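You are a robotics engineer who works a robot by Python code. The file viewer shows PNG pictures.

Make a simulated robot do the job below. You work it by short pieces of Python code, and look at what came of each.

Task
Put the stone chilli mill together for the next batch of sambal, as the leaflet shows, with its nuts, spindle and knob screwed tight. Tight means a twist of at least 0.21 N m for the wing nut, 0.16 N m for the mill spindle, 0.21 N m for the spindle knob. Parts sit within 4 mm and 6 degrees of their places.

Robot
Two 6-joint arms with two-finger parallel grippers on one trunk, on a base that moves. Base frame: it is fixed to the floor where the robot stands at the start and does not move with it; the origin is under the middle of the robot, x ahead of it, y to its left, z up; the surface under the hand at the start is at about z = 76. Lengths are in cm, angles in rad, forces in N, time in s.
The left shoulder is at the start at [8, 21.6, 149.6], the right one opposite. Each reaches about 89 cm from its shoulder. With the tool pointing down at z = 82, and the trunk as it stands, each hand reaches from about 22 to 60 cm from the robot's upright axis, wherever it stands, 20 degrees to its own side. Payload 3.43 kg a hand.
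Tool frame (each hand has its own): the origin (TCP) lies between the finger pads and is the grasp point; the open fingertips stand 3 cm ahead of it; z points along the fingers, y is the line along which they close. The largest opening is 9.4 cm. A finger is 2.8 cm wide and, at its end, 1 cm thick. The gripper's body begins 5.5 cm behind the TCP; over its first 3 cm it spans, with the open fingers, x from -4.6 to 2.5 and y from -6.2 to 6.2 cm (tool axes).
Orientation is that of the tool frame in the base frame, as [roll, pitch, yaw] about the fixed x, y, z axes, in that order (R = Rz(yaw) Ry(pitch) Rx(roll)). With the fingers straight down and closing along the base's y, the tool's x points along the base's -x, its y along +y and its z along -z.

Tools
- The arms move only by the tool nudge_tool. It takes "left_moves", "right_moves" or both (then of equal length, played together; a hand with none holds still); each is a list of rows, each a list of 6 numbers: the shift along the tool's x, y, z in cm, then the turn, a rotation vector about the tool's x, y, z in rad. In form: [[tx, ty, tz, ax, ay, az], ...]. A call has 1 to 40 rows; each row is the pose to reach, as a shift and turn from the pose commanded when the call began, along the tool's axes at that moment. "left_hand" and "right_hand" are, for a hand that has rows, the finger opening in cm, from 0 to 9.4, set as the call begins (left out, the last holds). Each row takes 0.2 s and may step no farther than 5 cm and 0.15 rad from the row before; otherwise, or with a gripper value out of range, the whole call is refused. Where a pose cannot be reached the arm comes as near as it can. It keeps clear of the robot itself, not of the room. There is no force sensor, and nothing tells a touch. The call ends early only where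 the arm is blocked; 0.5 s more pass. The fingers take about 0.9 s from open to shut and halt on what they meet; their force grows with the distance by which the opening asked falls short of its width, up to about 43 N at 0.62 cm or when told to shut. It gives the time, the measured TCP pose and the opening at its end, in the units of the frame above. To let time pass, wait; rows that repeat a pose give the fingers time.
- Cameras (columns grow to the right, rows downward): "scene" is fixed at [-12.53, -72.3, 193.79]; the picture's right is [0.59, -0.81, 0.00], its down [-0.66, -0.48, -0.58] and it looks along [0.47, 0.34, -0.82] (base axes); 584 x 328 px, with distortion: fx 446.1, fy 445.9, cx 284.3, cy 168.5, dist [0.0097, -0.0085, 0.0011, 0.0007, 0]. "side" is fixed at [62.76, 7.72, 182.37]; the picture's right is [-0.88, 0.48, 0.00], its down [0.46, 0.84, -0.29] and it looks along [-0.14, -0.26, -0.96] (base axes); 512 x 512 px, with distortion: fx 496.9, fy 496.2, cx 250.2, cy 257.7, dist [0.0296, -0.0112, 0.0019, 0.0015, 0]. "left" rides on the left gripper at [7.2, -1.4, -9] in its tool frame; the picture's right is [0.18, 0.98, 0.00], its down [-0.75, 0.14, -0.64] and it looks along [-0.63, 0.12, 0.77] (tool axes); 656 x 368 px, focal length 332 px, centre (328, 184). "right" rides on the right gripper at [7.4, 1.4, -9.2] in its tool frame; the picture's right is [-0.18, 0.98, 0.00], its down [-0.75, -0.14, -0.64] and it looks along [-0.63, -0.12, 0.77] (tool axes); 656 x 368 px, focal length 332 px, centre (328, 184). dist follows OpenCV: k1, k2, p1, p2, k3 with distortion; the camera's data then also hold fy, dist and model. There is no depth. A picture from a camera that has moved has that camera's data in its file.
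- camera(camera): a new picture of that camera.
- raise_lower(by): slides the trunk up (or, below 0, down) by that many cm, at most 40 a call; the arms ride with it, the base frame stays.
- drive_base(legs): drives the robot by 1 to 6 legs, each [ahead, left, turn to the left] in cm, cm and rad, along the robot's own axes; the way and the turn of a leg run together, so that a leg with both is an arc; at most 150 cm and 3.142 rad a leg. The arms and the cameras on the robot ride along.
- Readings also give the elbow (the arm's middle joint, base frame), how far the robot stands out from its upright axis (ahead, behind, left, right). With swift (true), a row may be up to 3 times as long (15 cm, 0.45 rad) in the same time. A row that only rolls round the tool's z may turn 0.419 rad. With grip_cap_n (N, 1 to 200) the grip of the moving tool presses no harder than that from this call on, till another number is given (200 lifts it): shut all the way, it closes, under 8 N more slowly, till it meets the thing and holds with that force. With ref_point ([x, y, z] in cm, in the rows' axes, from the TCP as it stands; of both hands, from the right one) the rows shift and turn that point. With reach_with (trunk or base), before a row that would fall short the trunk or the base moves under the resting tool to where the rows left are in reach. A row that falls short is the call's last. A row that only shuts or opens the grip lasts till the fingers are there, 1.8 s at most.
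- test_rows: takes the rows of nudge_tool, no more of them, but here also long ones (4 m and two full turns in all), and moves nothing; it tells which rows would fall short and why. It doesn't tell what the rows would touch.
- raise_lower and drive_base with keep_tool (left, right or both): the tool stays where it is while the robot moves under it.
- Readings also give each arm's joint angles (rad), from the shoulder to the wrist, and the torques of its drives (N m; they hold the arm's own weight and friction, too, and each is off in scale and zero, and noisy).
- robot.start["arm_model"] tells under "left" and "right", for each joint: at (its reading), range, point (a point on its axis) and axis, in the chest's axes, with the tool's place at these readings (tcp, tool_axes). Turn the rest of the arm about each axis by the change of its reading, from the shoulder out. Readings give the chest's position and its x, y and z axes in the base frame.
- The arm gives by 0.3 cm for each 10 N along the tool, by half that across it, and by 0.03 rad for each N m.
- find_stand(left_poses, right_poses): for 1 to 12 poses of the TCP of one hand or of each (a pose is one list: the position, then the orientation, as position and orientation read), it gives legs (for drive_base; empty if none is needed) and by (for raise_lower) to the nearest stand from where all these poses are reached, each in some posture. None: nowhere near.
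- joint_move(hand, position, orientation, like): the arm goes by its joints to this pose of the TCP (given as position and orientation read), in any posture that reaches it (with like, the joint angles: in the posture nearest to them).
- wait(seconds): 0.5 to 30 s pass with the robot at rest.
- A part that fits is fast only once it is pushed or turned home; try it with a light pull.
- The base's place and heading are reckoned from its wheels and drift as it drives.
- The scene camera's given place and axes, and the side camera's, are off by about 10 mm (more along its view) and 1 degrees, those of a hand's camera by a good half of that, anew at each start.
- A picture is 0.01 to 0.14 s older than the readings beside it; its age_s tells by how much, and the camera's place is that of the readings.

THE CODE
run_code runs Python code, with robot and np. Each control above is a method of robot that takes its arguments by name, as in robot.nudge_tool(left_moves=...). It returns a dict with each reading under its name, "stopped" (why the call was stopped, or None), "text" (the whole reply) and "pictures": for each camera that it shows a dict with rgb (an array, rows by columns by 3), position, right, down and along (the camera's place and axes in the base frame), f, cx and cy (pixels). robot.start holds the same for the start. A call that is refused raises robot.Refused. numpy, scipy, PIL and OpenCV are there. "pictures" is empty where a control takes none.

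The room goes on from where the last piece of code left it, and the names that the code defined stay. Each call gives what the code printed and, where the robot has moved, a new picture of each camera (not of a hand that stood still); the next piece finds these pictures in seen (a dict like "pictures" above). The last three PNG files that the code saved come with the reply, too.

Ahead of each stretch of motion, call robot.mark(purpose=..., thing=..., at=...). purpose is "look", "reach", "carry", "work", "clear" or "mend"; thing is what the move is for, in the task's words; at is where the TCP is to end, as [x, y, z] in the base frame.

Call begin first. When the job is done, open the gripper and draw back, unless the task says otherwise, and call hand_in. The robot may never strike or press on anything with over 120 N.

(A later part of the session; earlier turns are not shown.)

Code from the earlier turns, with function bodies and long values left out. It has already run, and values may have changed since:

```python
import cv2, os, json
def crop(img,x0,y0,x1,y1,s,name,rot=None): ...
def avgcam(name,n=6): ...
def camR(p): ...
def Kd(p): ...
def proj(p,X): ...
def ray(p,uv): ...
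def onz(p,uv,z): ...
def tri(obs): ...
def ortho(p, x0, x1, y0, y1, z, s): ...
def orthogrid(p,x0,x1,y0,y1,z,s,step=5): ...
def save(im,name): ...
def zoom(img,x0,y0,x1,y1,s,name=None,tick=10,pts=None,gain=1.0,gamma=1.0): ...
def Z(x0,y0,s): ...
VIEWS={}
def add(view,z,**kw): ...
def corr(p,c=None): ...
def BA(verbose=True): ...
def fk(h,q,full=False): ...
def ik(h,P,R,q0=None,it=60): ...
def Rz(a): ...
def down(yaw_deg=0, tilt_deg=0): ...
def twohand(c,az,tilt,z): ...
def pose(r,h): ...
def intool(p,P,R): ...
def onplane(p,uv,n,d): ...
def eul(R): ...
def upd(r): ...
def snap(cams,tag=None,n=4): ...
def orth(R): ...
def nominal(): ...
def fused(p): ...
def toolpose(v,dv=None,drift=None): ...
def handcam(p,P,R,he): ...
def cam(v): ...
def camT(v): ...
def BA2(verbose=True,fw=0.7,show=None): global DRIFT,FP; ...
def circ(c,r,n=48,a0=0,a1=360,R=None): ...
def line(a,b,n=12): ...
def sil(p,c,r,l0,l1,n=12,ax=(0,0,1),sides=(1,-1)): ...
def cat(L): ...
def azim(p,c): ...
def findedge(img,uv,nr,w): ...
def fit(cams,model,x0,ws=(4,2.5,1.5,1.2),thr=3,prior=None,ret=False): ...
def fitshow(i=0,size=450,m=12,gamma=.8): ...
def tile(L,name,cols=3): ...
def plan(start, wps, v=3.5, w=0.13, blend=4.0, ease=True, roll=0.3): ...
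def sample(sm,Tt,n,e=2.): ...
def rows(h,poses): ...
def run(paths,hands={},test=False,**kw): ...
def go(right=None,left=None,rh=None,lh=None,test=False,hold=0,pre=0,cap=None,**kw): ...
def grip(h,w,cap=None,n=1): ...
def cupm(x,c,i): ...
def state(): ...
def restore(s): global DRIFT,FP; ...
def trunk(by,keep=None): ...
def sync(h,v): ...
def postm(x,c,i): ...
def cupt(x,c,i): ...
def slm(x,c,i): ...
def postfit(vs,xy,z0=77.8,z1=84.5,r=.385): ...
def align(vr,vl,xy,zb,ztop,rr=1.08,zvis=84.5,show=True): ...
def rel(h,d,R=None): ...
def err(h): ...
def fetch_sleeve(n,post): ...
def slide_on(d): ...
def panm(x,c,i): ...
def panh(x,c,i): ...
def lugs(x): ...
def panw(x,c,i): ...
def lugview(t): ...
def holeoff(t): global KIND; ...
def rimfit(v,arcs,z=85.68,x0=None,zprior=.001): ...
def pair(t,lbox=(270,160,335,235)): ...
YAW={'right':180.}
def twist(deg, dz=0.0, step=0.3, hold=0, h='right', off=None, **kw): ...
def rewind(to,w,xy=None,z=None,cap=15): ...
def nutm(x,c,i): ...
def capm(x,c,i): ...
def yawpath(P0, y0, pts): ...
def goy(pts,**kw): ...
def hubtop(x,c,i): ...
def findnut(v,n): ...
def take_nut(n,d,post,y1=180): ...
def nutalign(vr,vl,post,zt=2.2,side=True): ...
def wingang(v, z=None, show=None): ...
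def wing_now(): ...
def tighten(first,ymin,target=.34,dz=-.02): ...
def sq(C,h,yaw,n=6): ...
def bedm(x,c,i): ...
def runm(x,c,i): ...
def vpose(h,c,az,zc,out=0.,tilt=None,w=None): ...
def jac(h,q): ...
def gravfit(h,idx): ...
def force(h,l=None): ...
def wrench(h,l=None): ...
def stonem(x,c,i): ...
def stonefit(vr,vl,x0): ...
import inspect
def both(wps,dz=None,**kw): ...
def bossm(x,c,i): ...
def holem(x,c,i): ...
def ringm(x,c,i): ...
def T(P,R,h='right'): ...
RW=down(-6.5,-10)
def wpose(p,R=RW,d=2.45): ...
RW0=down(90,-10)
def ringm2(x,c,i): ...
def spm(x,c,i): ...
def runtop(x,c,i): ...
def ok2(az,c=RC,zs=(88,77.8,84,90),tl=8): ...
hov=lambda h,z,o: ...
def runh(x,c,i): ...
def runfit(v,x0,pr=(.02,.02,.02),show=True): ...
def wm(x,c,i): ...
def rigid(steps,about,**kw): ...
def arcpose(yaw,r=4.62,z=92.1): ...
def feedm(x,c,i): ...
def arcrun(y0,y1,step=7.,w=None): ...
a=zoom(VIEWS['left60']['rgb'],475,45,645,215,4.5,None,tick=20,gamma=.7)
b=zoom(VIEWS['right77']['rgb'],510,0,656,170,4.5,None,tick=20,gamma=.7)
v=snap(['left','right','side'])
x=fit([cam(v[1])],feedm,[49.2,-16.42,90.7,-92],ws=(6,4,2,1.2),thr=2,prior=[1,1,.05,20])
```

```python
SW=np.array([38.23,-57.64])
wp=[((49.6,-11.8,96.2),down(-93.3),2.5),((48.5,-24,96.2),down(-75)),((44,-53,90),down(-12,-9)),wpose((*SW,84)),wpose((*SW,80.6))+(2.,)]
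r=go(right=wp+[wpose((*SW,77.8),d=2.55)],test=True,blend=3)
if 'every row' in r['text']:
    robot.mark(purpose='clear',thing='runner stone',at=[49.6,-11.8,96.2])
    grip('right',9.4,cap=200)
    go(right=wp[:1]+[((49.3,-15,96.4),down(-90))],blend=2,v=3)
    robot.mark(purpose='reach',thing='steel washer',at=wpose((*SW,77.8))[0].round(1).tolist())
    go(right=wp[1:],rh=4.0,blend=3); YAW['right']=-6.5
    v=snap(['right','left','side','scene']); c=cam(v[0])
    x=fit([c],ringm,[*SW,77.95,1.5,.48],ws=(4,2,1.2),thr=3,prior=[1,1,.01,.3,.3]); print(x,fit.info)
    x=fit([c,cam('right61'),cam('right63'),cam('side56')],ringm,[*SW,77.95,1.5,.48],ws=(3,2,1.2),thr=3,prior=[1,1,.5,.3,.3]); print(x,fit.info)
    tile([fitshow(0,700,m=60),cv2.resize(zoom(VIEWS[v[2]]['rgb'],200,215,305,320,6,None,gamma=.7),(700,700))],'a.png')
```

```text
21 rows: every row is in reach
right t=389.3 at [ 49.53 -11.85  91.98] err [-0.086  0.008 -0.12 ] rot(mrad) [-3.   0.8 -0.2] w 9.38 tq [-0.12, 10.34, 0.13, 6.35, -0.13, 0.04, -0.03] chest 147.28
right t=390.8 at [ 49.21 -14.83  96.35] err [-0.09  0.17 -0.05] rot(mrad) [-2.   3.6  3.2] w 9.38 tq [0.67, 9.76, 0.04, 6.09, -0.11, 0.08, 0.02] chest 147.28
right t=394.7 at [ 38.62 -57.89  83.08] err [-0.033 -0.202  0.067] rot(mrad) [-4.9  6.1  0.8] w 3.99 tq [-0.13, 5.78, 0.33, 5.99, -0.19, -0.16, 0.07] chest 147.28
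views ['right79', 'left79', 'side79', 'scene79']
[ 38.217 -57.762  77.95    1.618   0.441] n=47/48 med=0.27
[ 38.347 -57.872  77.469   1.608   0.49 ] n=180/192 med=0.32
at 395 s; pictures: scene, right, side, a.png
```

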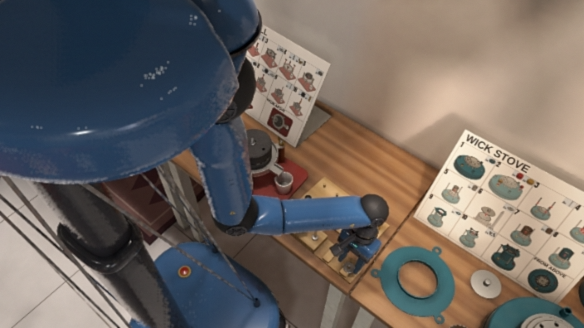

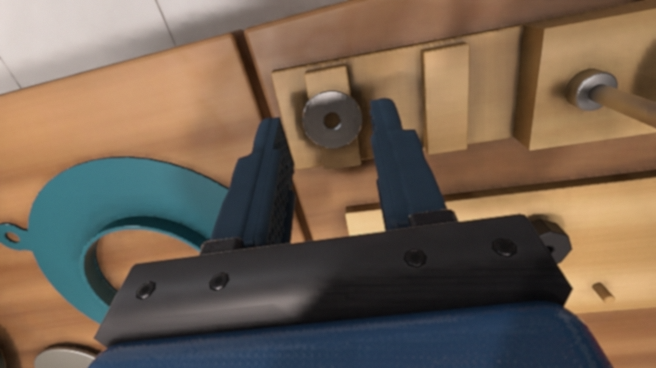

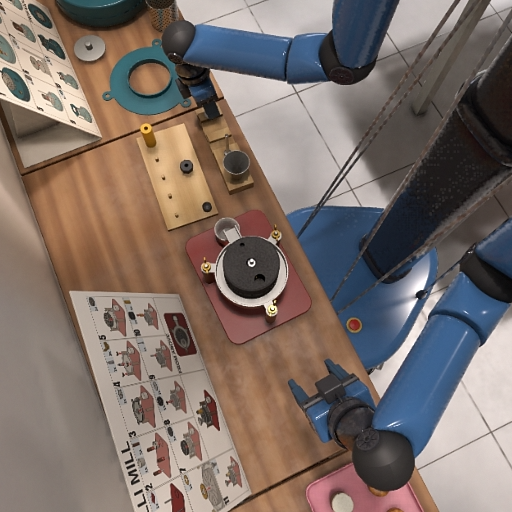

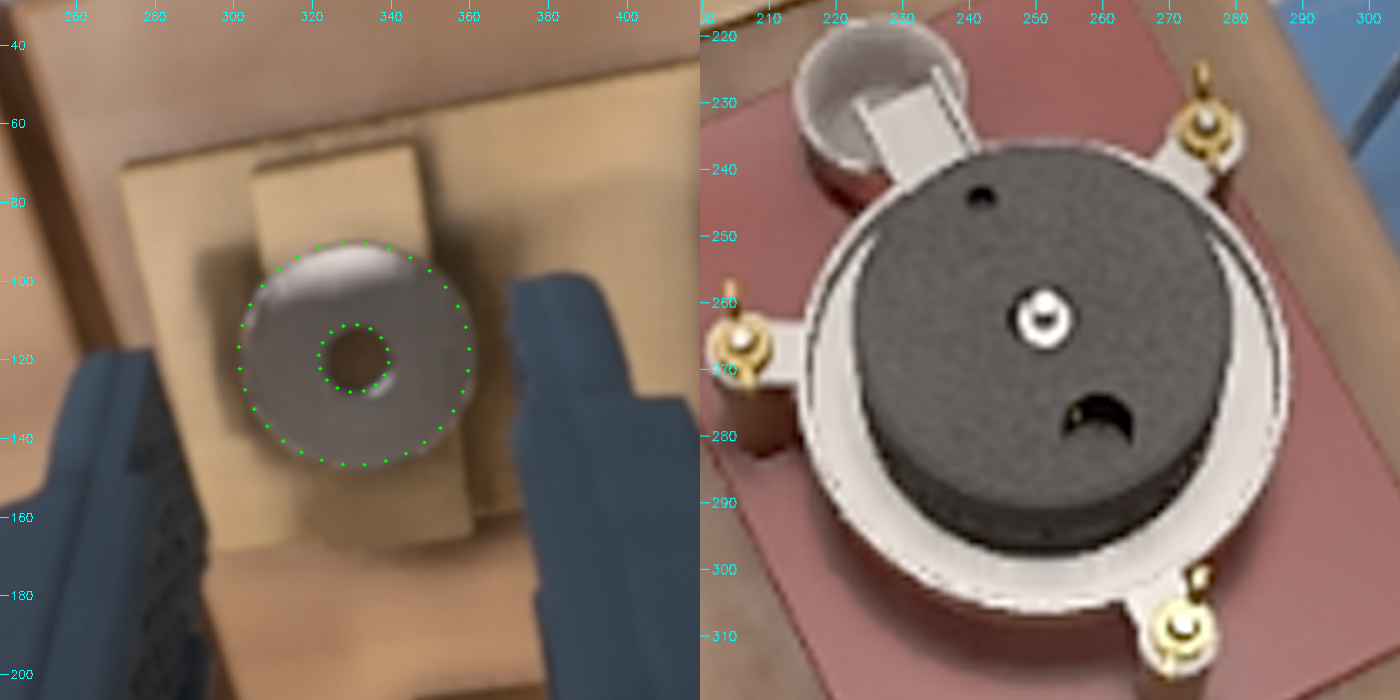

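```python
go(right=[wpose((38.24,-57.63,77.88),d=2.55)+(1.0,)])
r=grip('right',0,cap=12)
v=snap(['right']); c=cam(v[0])
x=fit([c],ringm,[38.22,-57.75,77.97,1.6,.45],ws=(4,2,1.2),thr=3,prior=[1,1,.5,.02,.3]); print(x,fit.info)
save(fitshow(0,600,m=50),'b.png')
if 2.9<r['right_gripper_width']<3.4:
    robot.mark(purpose='carry',thing='steel washer',at=[49.3,-16.0,94.0])
    W2=lambda p,R=RW:wpose(p,R,2.55)
    wp=[W2((38.3,-57.6,82.))+(2.5,),W2((45.5,-52.5,89.5),down(3,-10)),W2((49.3,-30,92.3),down(65,-10)),W2((49.35,-21,93.7),RW0),W2((49.37,-16.47,93.7),RW0)+(2.,),W2((49.37,-16.47,92.95),RW0)+(.6,)]
    t=go(right=wp,test=True,blend=3)
    if 'every row' in t['text']:
        go(right=wp,blend=3); YAW['right']=90
        v=snap(['right','left']); pair(v[0][5:],(255,160,335,240))
```

```text
right t=396.1 at [ 38.62 -57.72  80.56] err [-0.06  -0.04   0.169] rot(mrad) [-5.1  4.1 -1.2] w 3.99 tq [-0.09, 5.65, 0.25, 6.27, -0.16, -0.27, 0.08] chest 147.28
right t=397.3 at [ 38.66 -57.71  80.61] err [-0.02  -0.03   0.219] rot(mrad) [-5.1  4.1 -1.2] w 3.13 tq [-0.11, 6.09, 0.34, 5.82, -0.18, -0.15, 0.01] chest 147.28
views ['right80']
[ 38.111 -57.65   78.17    1.603   0.431] n=41/48 med=0.18
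23 rows: every row is in reach
right t=402.3 at [ 49.31 -16.09  95.47] err [-0.06  -0.063  0.009] rot(mrad) [-4.5  3.5  3.2] w 3.12 tq [0.43, 9.4, 0.01, 6.64, -0.14, -0.03, 0.04] chest 147.28
views ['right81', 'left81']
at 402 s; pictures: scene, right, side, b.png, a.png
```

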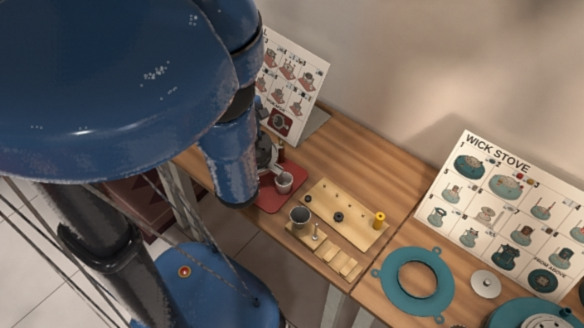

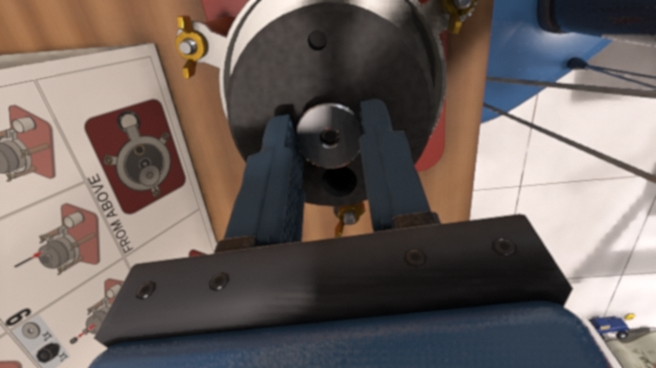

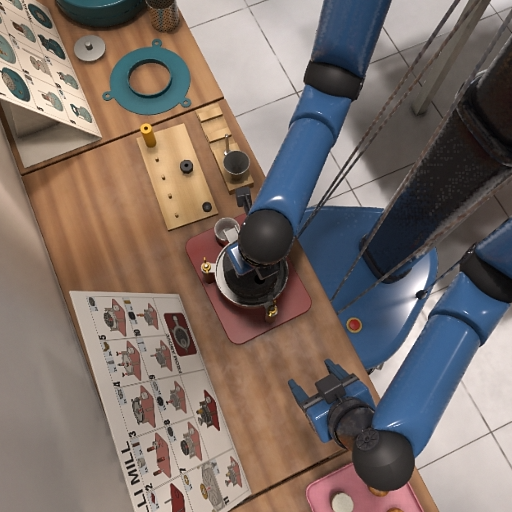

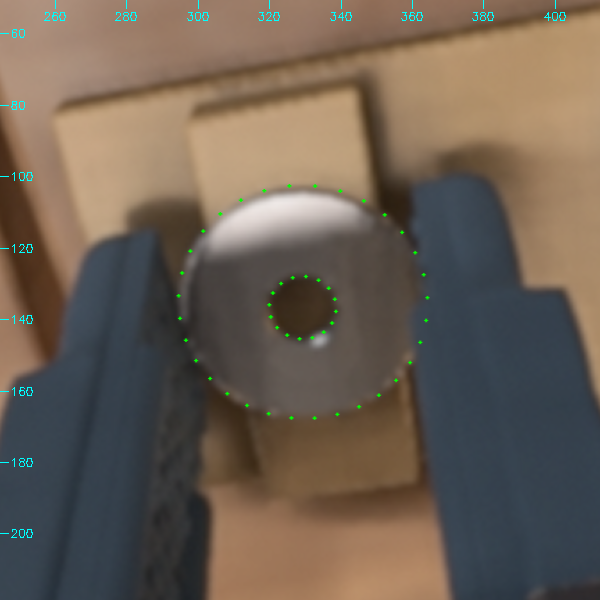

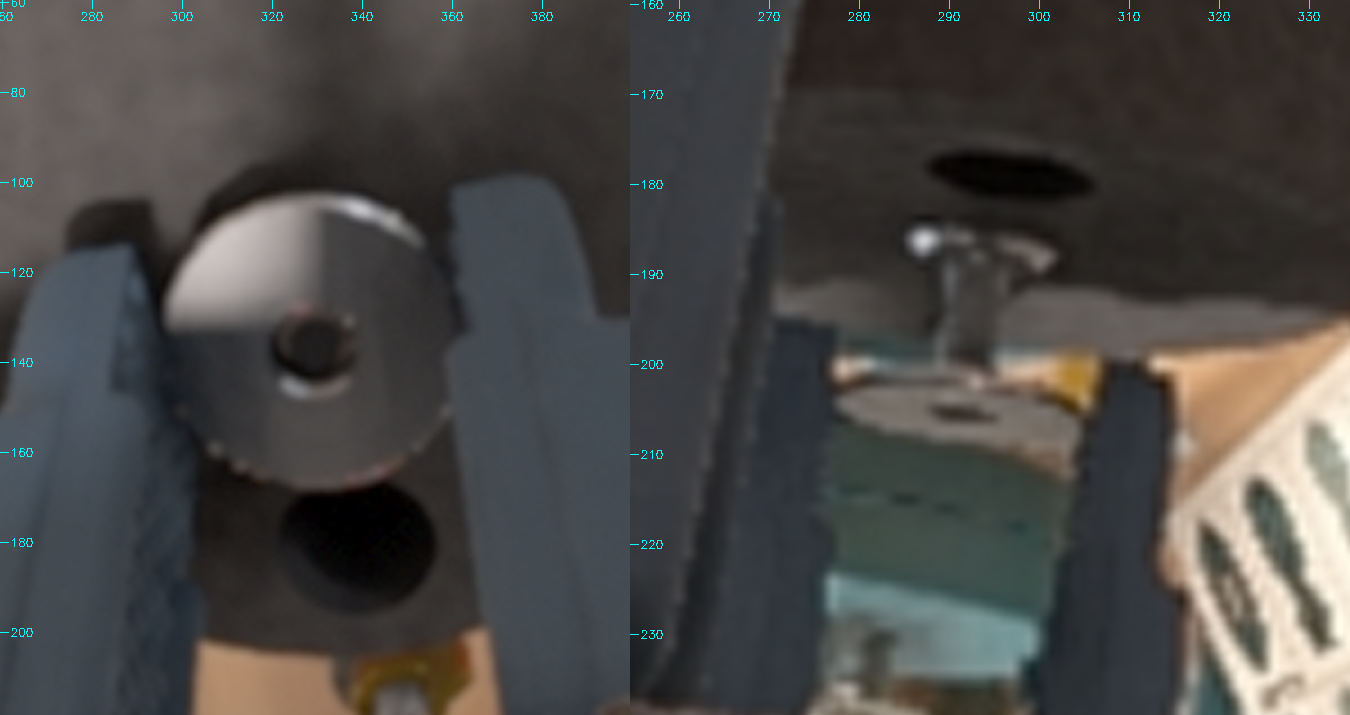

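```python
cr,cl=cam('right81'),cam('left81')
save(np.hstack([zoom(VIEWS['right81']['rgb'],312,120,348,156,18,None,gamma=.7,tick=5),zoom(VIEWS['left79']['rgb'],274,176,310,212,18,None,gamma=.7,tick=5)]),'a.png')
w=tri([(cr,np.array([329.4,137.8])),(cl,np.array([291.6,205.4]))]); s=tri([(cr,np.array([329.1,135.3])),(cl,np.array([292.3,199.6]))]); print(w,s,s[0]-w[0])
```

```text
(array([ 49.338, -16.6  ,  92.92 ]), [[0.1, -0.0], [0.0, 0.0]]) (array([ 49.361, -16.466,  92.259]), [[0.7, -0.1], [0.3, 0.1]]) [ 0.023  0.134 -0.662]
at 402 s; pictures: a.png
```

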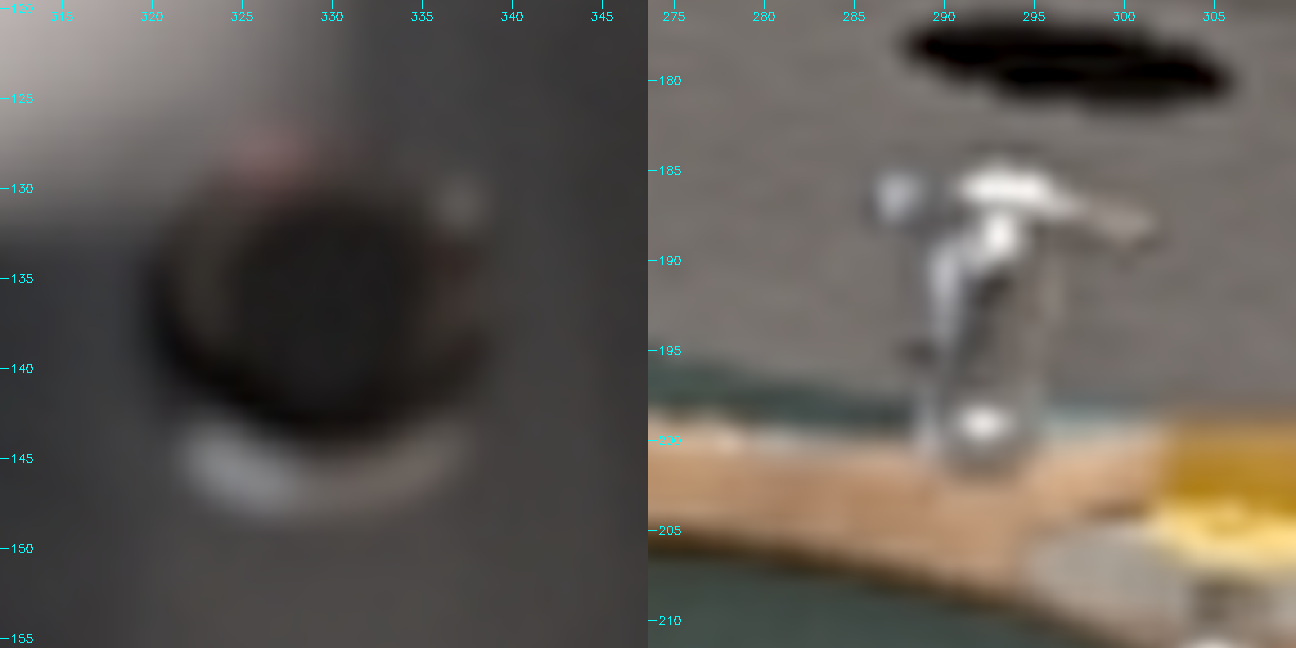

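```python
go(right=[rel('right',[.02,.09,-.15])+(.15,),rel('right',[.02,.09,-1.2])+(.3,)],blend=.1)
v=snap(['right','left']); pair(v[0][5:],(255,160,335,240))
```

```text
right t=403.8 at [ 49.29 -15.89  94.28] err [-0.1    0.047  0.019] rot(mrad) [-4.5  3.5  3.2] w 3.12 tq [0.25, 9.28, -0.04, 5.86, -0.22, -0.05, 0.08] chest 147.28
views ['right82', 'left82']
at 404 s; pictures: scene, right, side, a.png
```

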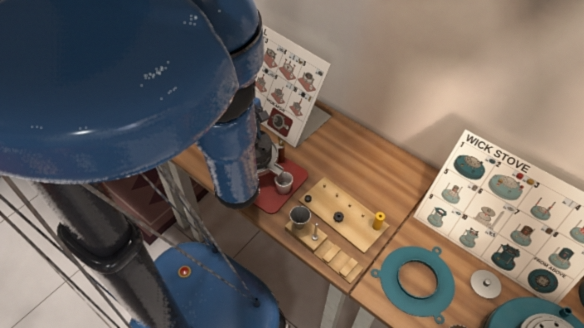

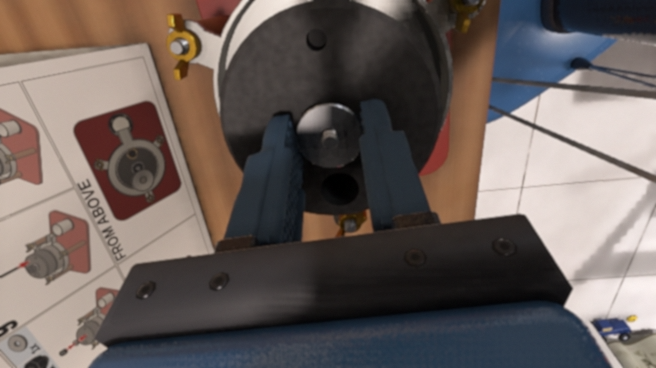

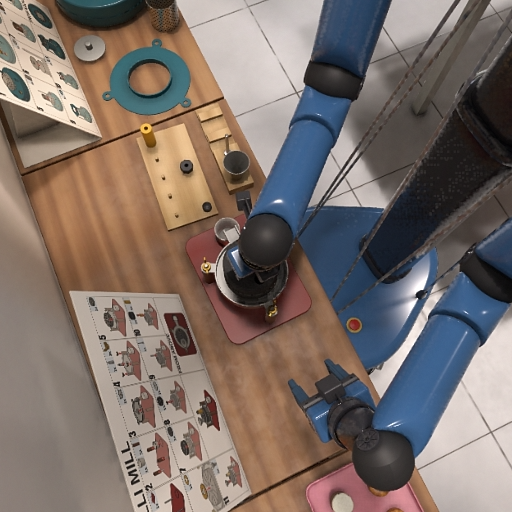

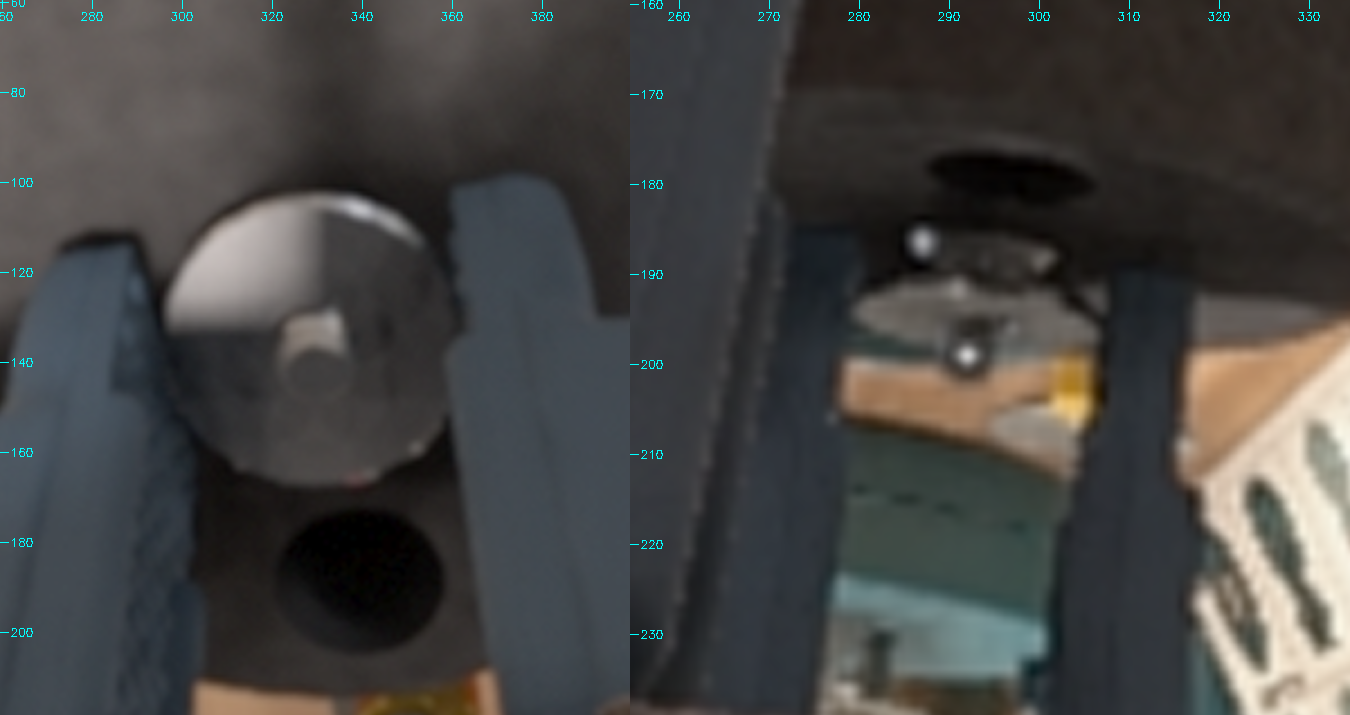

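```python
go(right=[rel('right',[0,0,-.33])+(.3,)])
robot.mark(purpose='clear',thing='steel washer',at=[49.3,-19,96.5])
grip('right',4.6,cap=200)
v=snap(['right','left']); pair(v[0][5:],(255,160,335,240))
def octa(C,h,yaw,n=4):
    out=[]
    for k in range(8):
        a=np.radians(yaw+45*k); u=np.array([np.cos(a),np.sin(a),0]); t=np.array([-u[1],u[0],0]); out.append(line(C+h*u-.3*h*t,C+h*u+.3*h*t,n))
    return cat(out)
L=[]
for k in ['side79','scene79']+[k for k in VIEWS if k.startswith('right') and VIEWS[k].get('drove')]:
    try: c=cam(k)
    except Exception: continue
    p=np.array([49.65,-47.23,78.5]); uv=proj(c,p)[0]; d=p-c['position']
    if k.startswith('right') and not(d@np.array(c['along'])>0 and 20<uv[0]<636 and 10<uv[1]<215): continue
    r=int(3*c['f']/(d@np.array(c['along']))); im=zoom(c['rgb'],int(uv[0])-r,int(uv[1])-r,int(uv[0])+r,int(uv[1])+r,300/(2*r),None,gamma=.6,tick=20); im=cv2.resize(im,(300,300)); cv2.putText(im,k,(5,290),0,.6,(255,255,0),2); L.append(im)
tile(L,'b.png',5); print(len(L))
```

```text
right t=404.8 at [ 49.25 -15.95  93.89] err [-0.14  -0.013 -0.041] rot(mrad) [-4.5  3.5  1.2] w 3.12 tq [-0.05, 7.83, -0.04, 5.61, -0.15, -0.3, 0.02] chest 147.29
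right t=405.6 at [ 49.27 -15.93  93.89] err [-0.12   0.007 -0.041] rot(mrad) [-4.5  1.6  1.5] w 4.64 tq [-0.32, 7.51, 0.47, 5.35, -0.15, -0.02, 0.0] chest 147.28
views ['right83', 'left83']
7
at 406 s; pictures: scene, right, side, a.png, b.png
```

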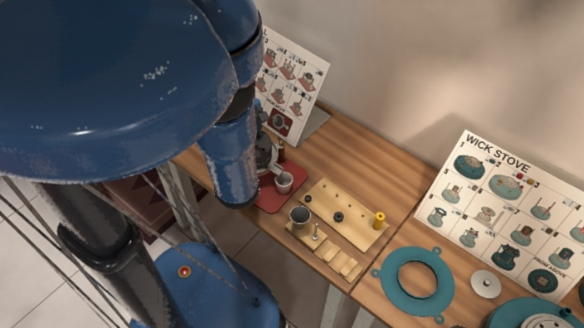

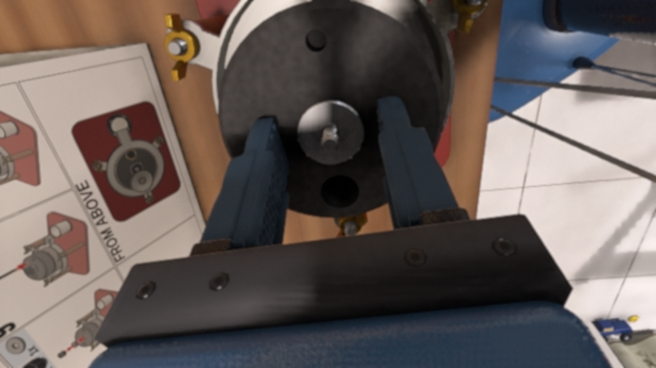

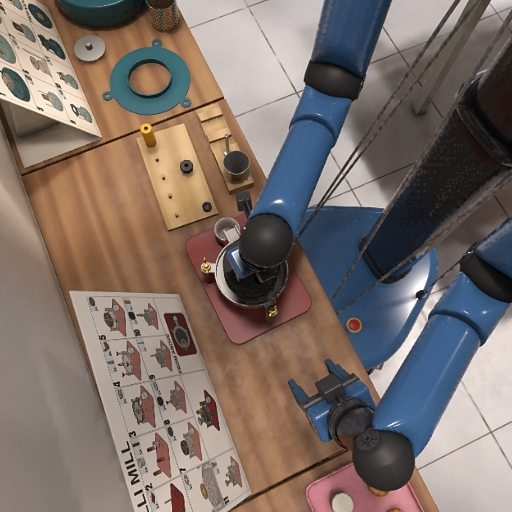

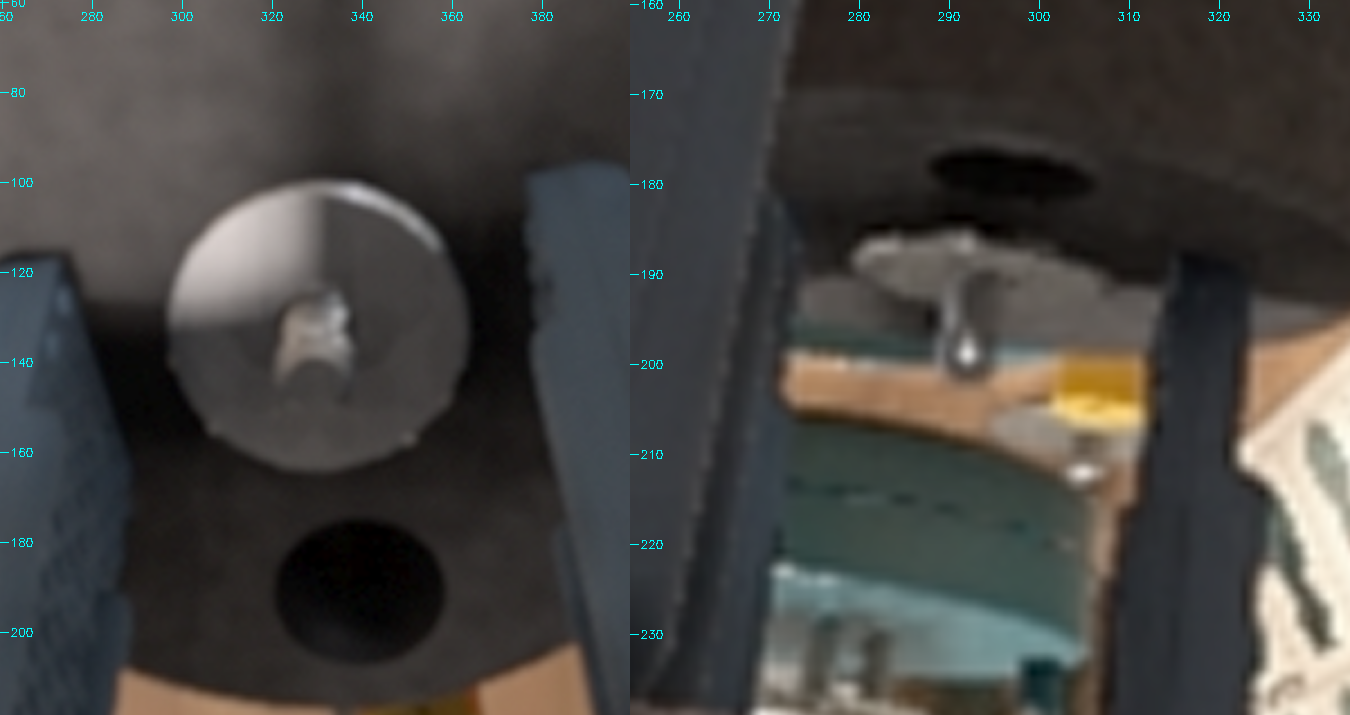

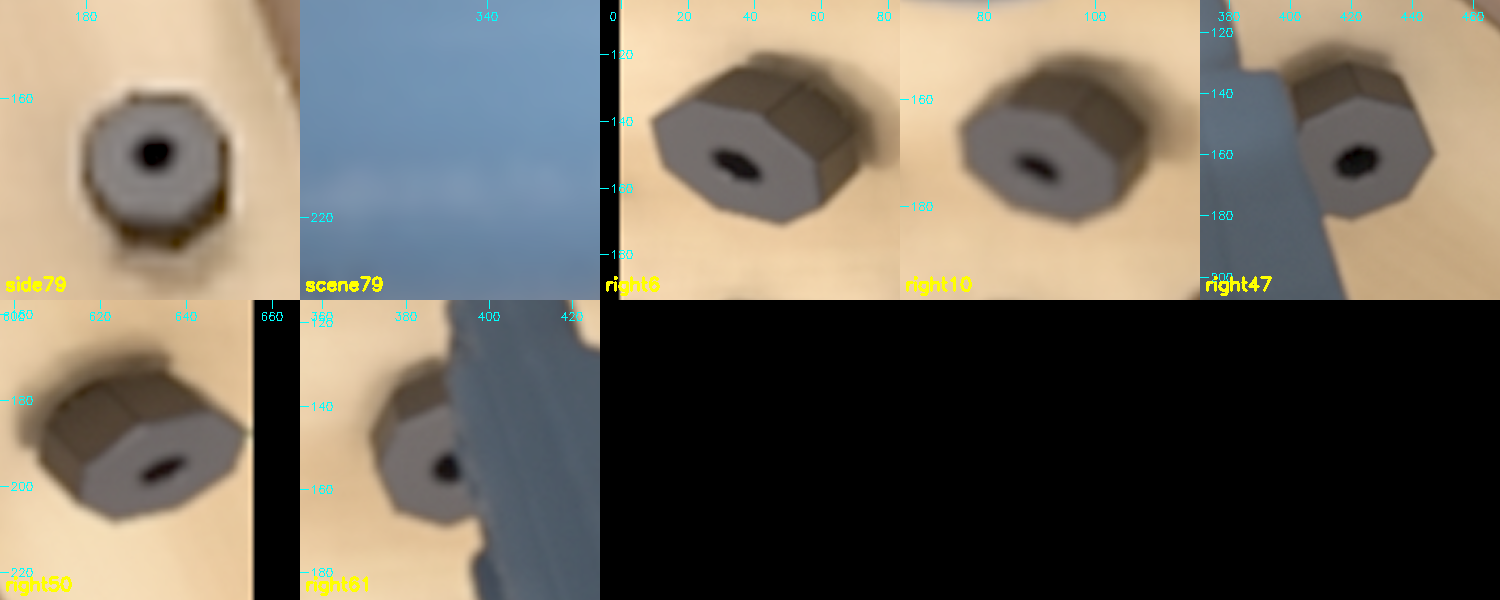

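```python
def knobm(x,c,i): return cat([octa(x[:3],x[3],x[4]),circ(x[:3],x[5],10)])
best=[]
for a0 in(0,15,30):
    x=fit([cam(k) for k in('right6','right10','right50','side79')],knobm,[49.65,-47.23,78.95,1.45,a0,.42],ws=(3,2,1.2),thr=3,prior=[1,1,1,.3,30,.1]); print(x,fit.info)
tile([fitshow(i,350) for i in range(4)],'a.png',4); KN=x
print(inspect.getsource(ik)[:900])
```

```text
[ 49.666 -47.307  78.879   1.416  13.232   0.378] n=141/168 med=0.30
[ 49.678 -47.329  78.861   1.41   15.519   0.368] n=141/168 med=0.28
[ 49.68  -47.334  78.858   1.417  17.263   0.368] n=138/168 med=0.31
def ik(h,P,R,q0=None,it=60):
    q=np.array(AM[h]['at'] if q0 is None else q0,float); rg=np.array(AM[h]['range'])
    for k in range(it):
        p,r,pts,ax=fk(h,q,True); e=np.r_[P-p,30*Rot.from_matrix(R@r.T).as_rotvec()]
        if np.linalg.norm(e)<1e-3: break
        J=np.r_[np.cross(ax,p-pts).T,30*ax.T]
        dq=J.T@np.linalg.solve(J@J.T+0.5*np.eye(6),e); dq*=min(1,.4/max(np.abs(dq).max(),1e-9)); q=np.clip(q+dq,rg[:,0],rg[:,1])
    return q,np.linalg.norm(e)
at 406 s; pictures: a.png
```

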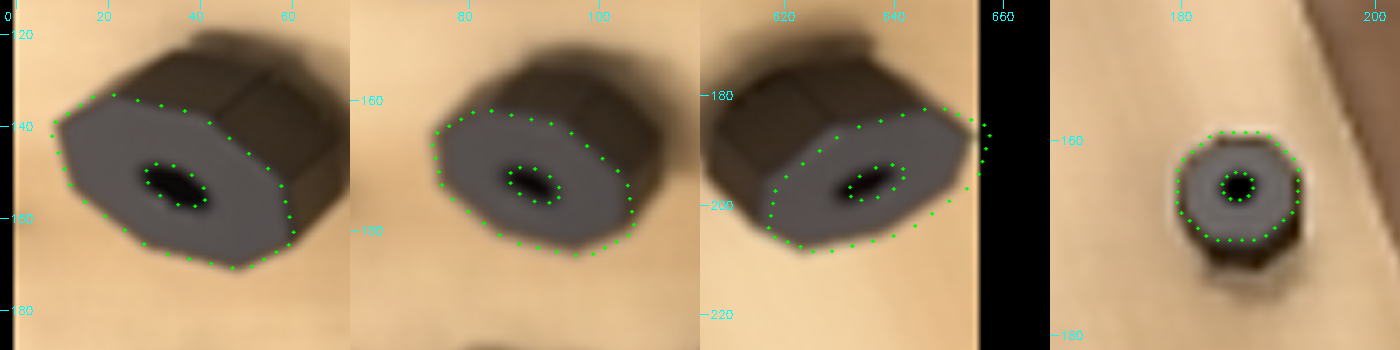

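```python
KC=np.array([49.70,-47.3])
robot.mark(purpose='reach',thing='spindle knob',at=[49.7,-47.3,80.55])
wp=[((49.35,-18,96.3),down(90,-6),2.5),((49.6,-34,93),down(100)),((*KC,88),down(106)),((*KC,83.8),down(106),2.)]
t=go(right=wp+[((*KC,80.5),down(106))],test=True,blend=3)
if 'every row' in t['text']:
    go(right=wp,blend=3); YAW['right']=106
    v=snap(['right']); c=cam(v[0])
    x=fit([c],knobm,KN,ws=(4,2,1.2),thr=3,prior=[1,1,.01,.3,30,.1]); print(x,fit.info)
    x=fit([c,cam('right6'),cam('right10')],knobm,x,ws=(3,2,1.2),thr=3,prior=[1,1,1,.3,30,.1]); print(x,fit.info)
    save(fitshow(0,700,m=50,gamma=.6),'a.png')
```

```text
16 rows: every row is in reach
right t=408.9 at [ 49.66 -47.15  83.92] err [-0.04  0.15  0.12] rot(mrad) [-1.5  5.4 -2.5] w 4.64 tq [0.17, 5.8, 0.49, 6.44, -0.12, 0.21, 0.09] chest 147.28
views ['right84']
[ 49.734 -47.203  78.858   1.418  12.849   0.43 ] n=39/42 med=0.16
[ 49.664 -47.246  78.939   1.391  14.549   0.382] n=107/126 med=0.36
at 409 s; pictures: scene, right, side, a.png
```

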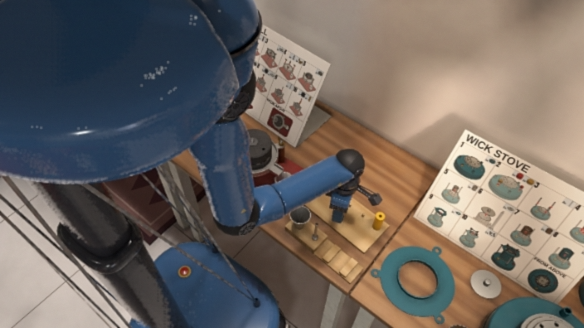

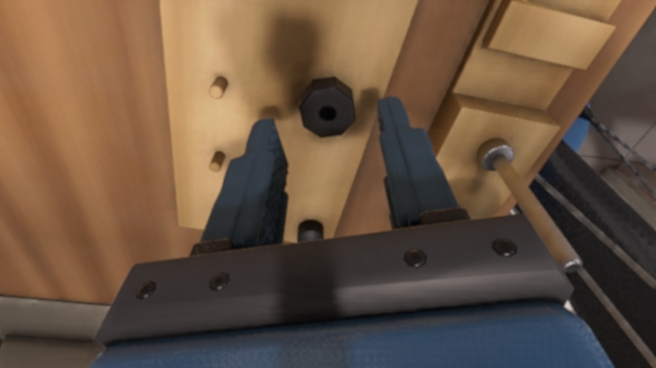

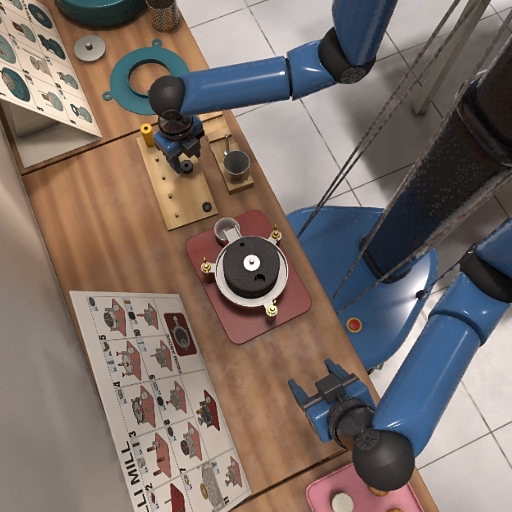

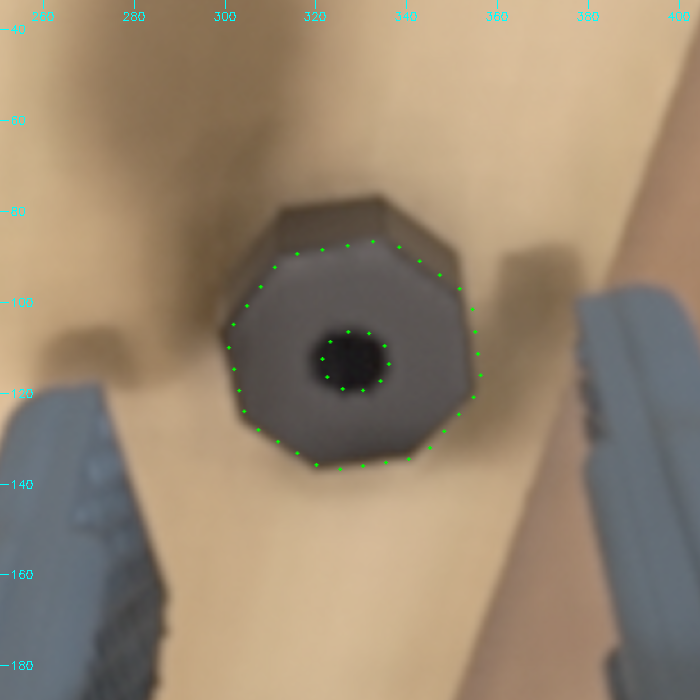

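```python
KC=np.array([49.75,-47.34])
goy([((*KC,80.5),103.3,1.3)])
r=grip('right',0,cap=15); W0=r['right_gripper_width']
v=snap(['right']); cT=camT(v[0])
x=fit([cT],knobm,[0,0,1.65,1.4,0,.42],ws=(4,2,1.2),thr=3,prior=[1,1,1,.005,30,.1]); print('in tool',x,fit.info); save(fitshow(0,500,m=30,gamma=.6),'b.png')
if 2.6<W0<3.0:
    robot.mark(purpose='carry',thing='spindle knob',at=[49.3,-16.45,95.3])
    pts=[((*KC,84),103.3,2.),((49.6,-40,93.5),135),((49.4,-24,97.9),182),((49.38,-16.47,97.8),196,2.),((49.38,-16.47,96.8),196,.6)]
    t=goy(pts,test=True,blend=3,w=.145)
    if 'every row' in t['text']:
        goy(pts,blend=3,w=.145)
        v=snap(['right','left']); pair(v[0][5:],(255,160,335,240))
```

```text
right t=410.4 at [ 49.69 -47.52  80.47] err [-0.06 -0.18 -0.03] rot(mrad) [-5.7  2.3  2.7] w 4.64 tq [0.83, 6.84, 0.46, 5.57, -0.03, -0.05, -0.06] chest 147.28
right t=412.3 at [ 49.66 -47.51  80.45] err [-0.09 -0.17 -0.05] rot(mrad) [-5.9  3.3  2.7] w 2.84 tq [0.11, 7.56, 0.2, 5.65, -0.06, 0.21, -0.03] chest 147.28
views ['right85']
in tool [-0.023 -0.016  1.65   1.4   -1.306  0.426] n=37/42 med=0.26
19 rows: every row is in reach
right t=416.4 at [ 49.21 -16.34  96.68] err [-0.17  0.13 -0.12] rot(mrad) [-2.6  3.4  2.8] w 2.84 tq [0.85, 9.62, 0.42, 6.03, -0.01, 0.23, -0.03] chest 147.28
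views ['right86', 'left86']
at 416 s; pictures: scene, right, side, b.png, a.png
```

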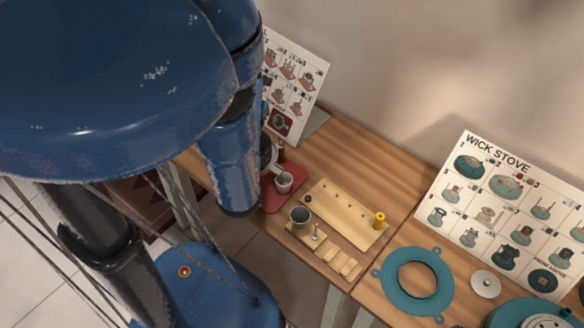

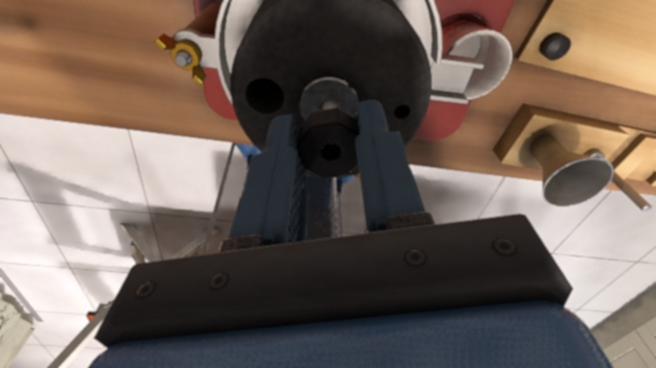

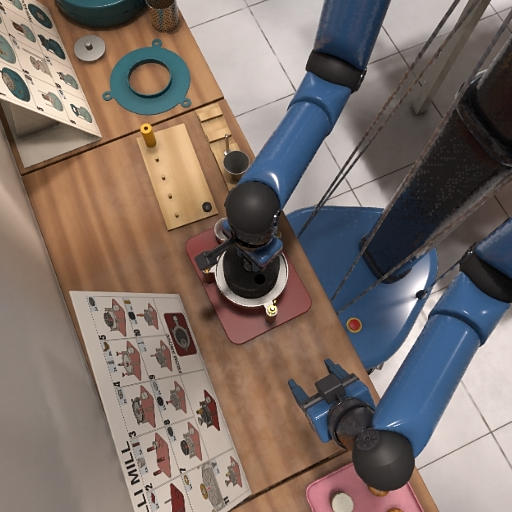

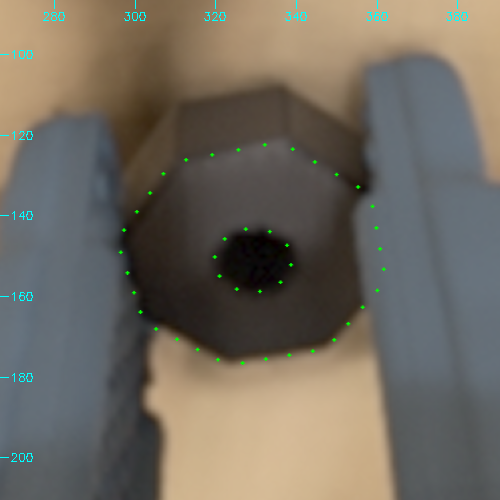

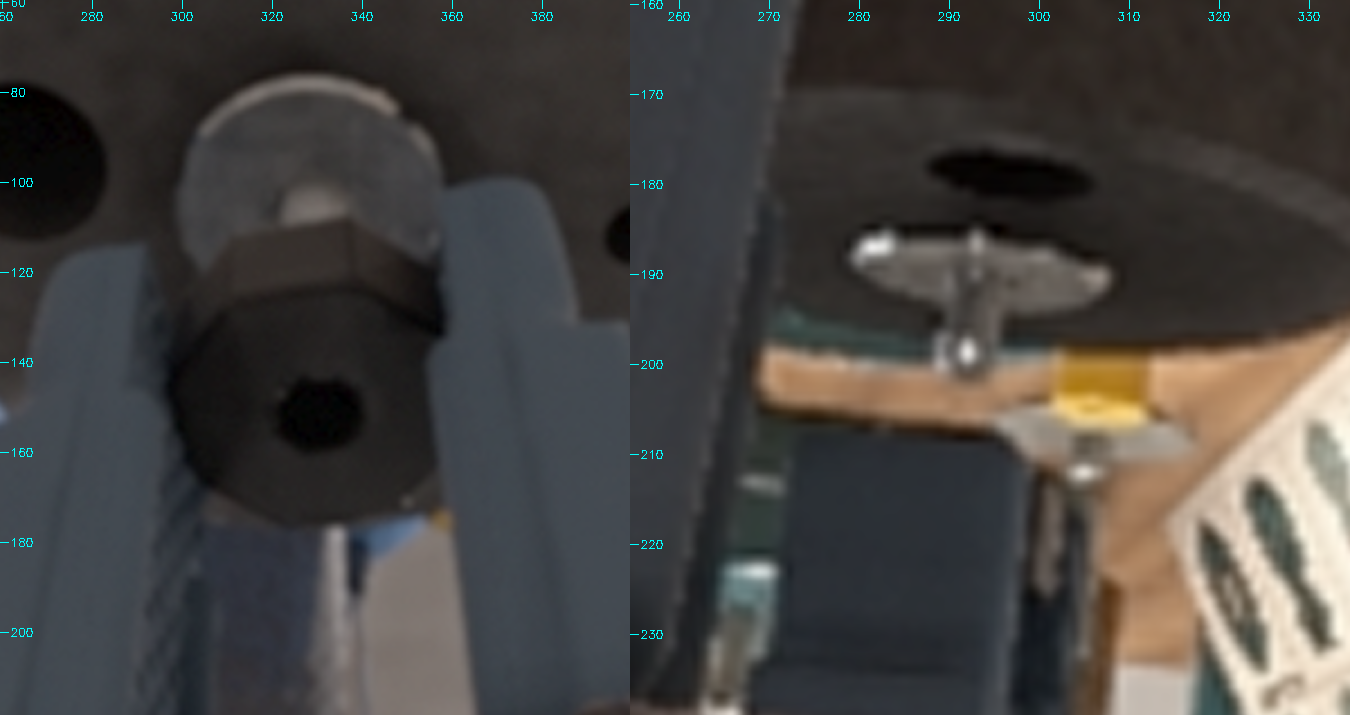

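```python
def swm(x,c,i):
    a=azim(c,x[:3])
    if c['cam']=='left': return circ(x[:3],x[3],12,a+100,a+260)
    return cat([circ(x[:3]-[0,0,.15],x[3],10,a-50,a+50),circ(x[:3],x[3],5,a+70,a+110),circ(x[:3],x[3],5,a-110,a-70)]+([circ(x[:3],x[3],10,a+120,a+240)] if i==1 else []))
x=fit([cam('right86'),cam('right83'),cam('left86')],swm,[49.33,-16.45,90.95,1.57],ws=(3,2,1.2),thr=2); print(x,fit.info)
tile([fitshow(i,450,gamma=.6) for i in range(3)],'a.png')
y=fit([cam('right86')],swm,x,ws=(2,1.2),thr=2,prior=[1,1,.005,.005]); print(y,fit.info)
P,R=toolpose('right86'); print('knob axis at bottom',P+R@[-.02,-.015,3.7], 'stud by left',onplane(cam('left86'),[(292.3,198.5)],(0,1,0),-16.45))
```

```text
[ 49.322 -16.39   90.752   1.603] n=51/62 med=0.27
[ 49.246 -16.331  90.752   1.605] n=19/20 med=0.11
knob axis at bottom [ 49.229 -16.331  92.941] stud by left [ 49.329 -16.45   92.085]
at 416 s; pictures: a.png
```

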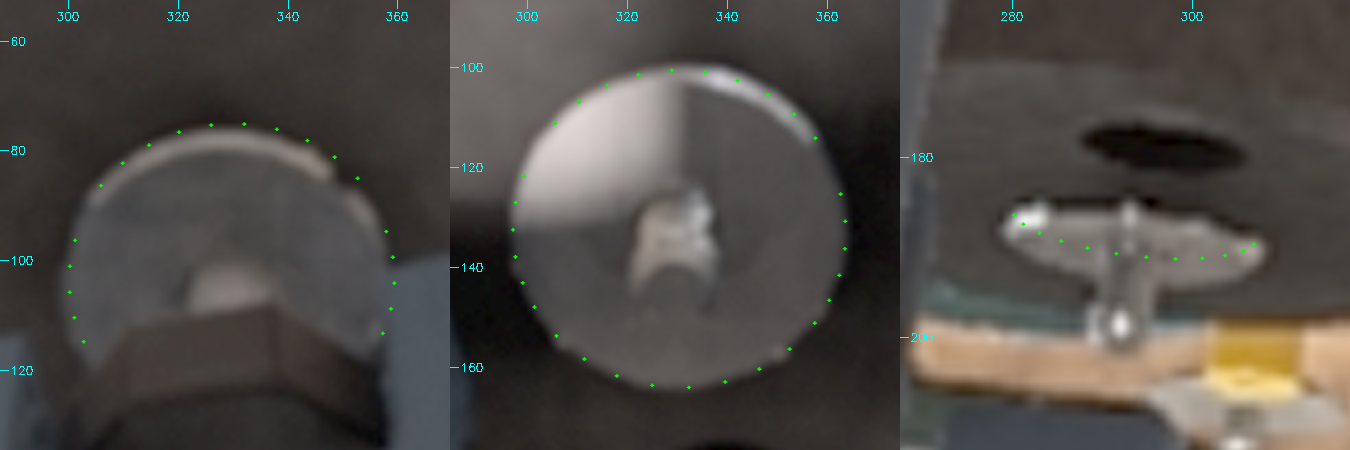

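```python
cl=cam('left86'); w2=W0/2
s=-1 if (R@[0,-1,0])[1]>0 else 1
pts=[P+R@[a,s*(w2+b),z] for a in(-1.37,1.37) for b in(0,.9) for z in np.linspace(.5,3,6)]
save(zoom(VIEWS['left86']['rgb'],262,180,318,236,14,None,gamma=.55,tick=5,pts=[proj(cl,pts),proj(cl,circ([49.33,-16.42,91.05],1.57,24)[0]),proj(cl,circ(P+R@[0,0,3.7],.7,12)[0]),proj(cl,octa(P+R@[0,0,1.65],1.4,16)[0])]),'a.png')
for z in(90.9,91.0,91.1):
    print(fit([cam('right86')],swm,[49.3,-16.33,z,1.57],ws=(2,1.2),thr=2,prior=[1,1,.002,.1]),fit.info,fit([cam('right83'),cam('right83')],swm,[49.3,-16.4,z,1.57],ws=(2,1.2),thr=2,prior=[1,1,.002,.1]))
```

```text
[ 49.314 -16.325  90.9     1.597] n=19/20 med=0.12 [ 49.306 -16.467  90.9     1.593]
[ 49.364 -16.321  91.      1.589] n=19/20 med=0.13 [ 49.305 -16.483  91.      1.576]
[ 49.274 -16.31   91.1     1.542] n=18/20 med=0.17 [ 49.347 -16.434  91.1     1.553]
at 416 s; pictures: a.png
```

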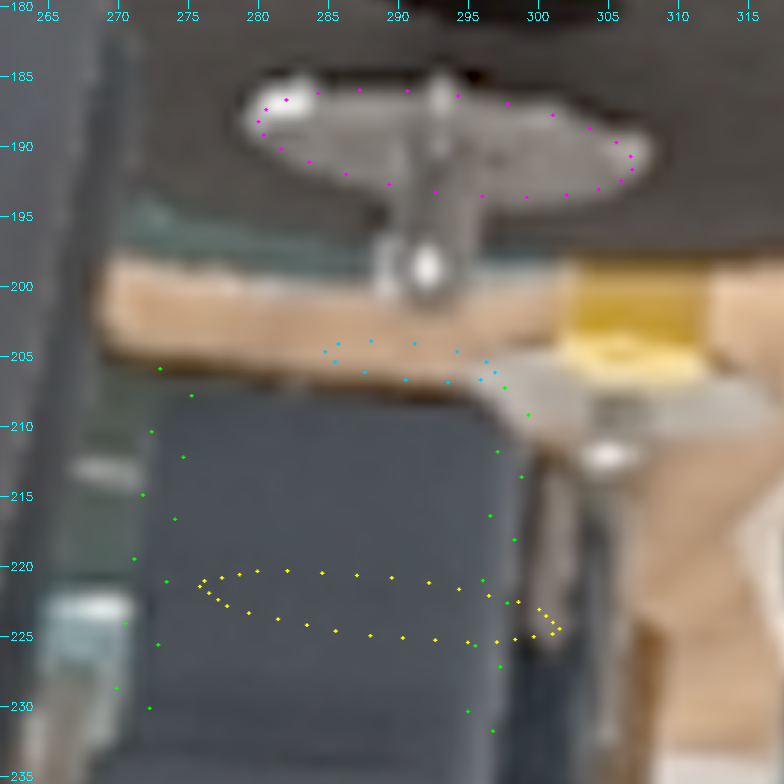

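```python
cT=camT('right86')
for uv in[(325,123.6),(325,109.3)]: print(onplane(cT,[uv],(1,0,0),1.39))
c=cam('right84'); u=np.array([np.cos(np.radians(-76.7)),np.sin(np.radians(-76.7)),0])
for uv in[(323,88.3),(323,78.2)]: print(onplane(c,[uv],u,u@[49.72,-47.22,0]+1.41))
a=zoom(VIEWS['right6']['rgb'],0,105,90,185,7,None,gamma=.6); b=zoom(VIEWS['right86']['rgb'],285,95,375,175,7,None,gamma=.45)
save(np.hstack([a,b]),'a.png')
v=snap(['side','scene']); 
L=[zoom(VIEWS[v[0]]['rgb'],140,140,220,230,6,None),zoom(VIEWS[v[1]]['rgb'],300,170,390,260,6,None),zoom(VIEWS['left75']['rgb'],540,130,630,220,6,None,gamma=.7)]
save(np.hstack(L),'b.png')
```

```text
[1.39  0.067 1.644]
[1.39  0.065 2.903]
[ 50.073 -48.585  78.97 ]
[ 50.073 -48.585  77.734]
views ['side87', 'scene87']
at 416 s; pictures: a.png, b.png
```

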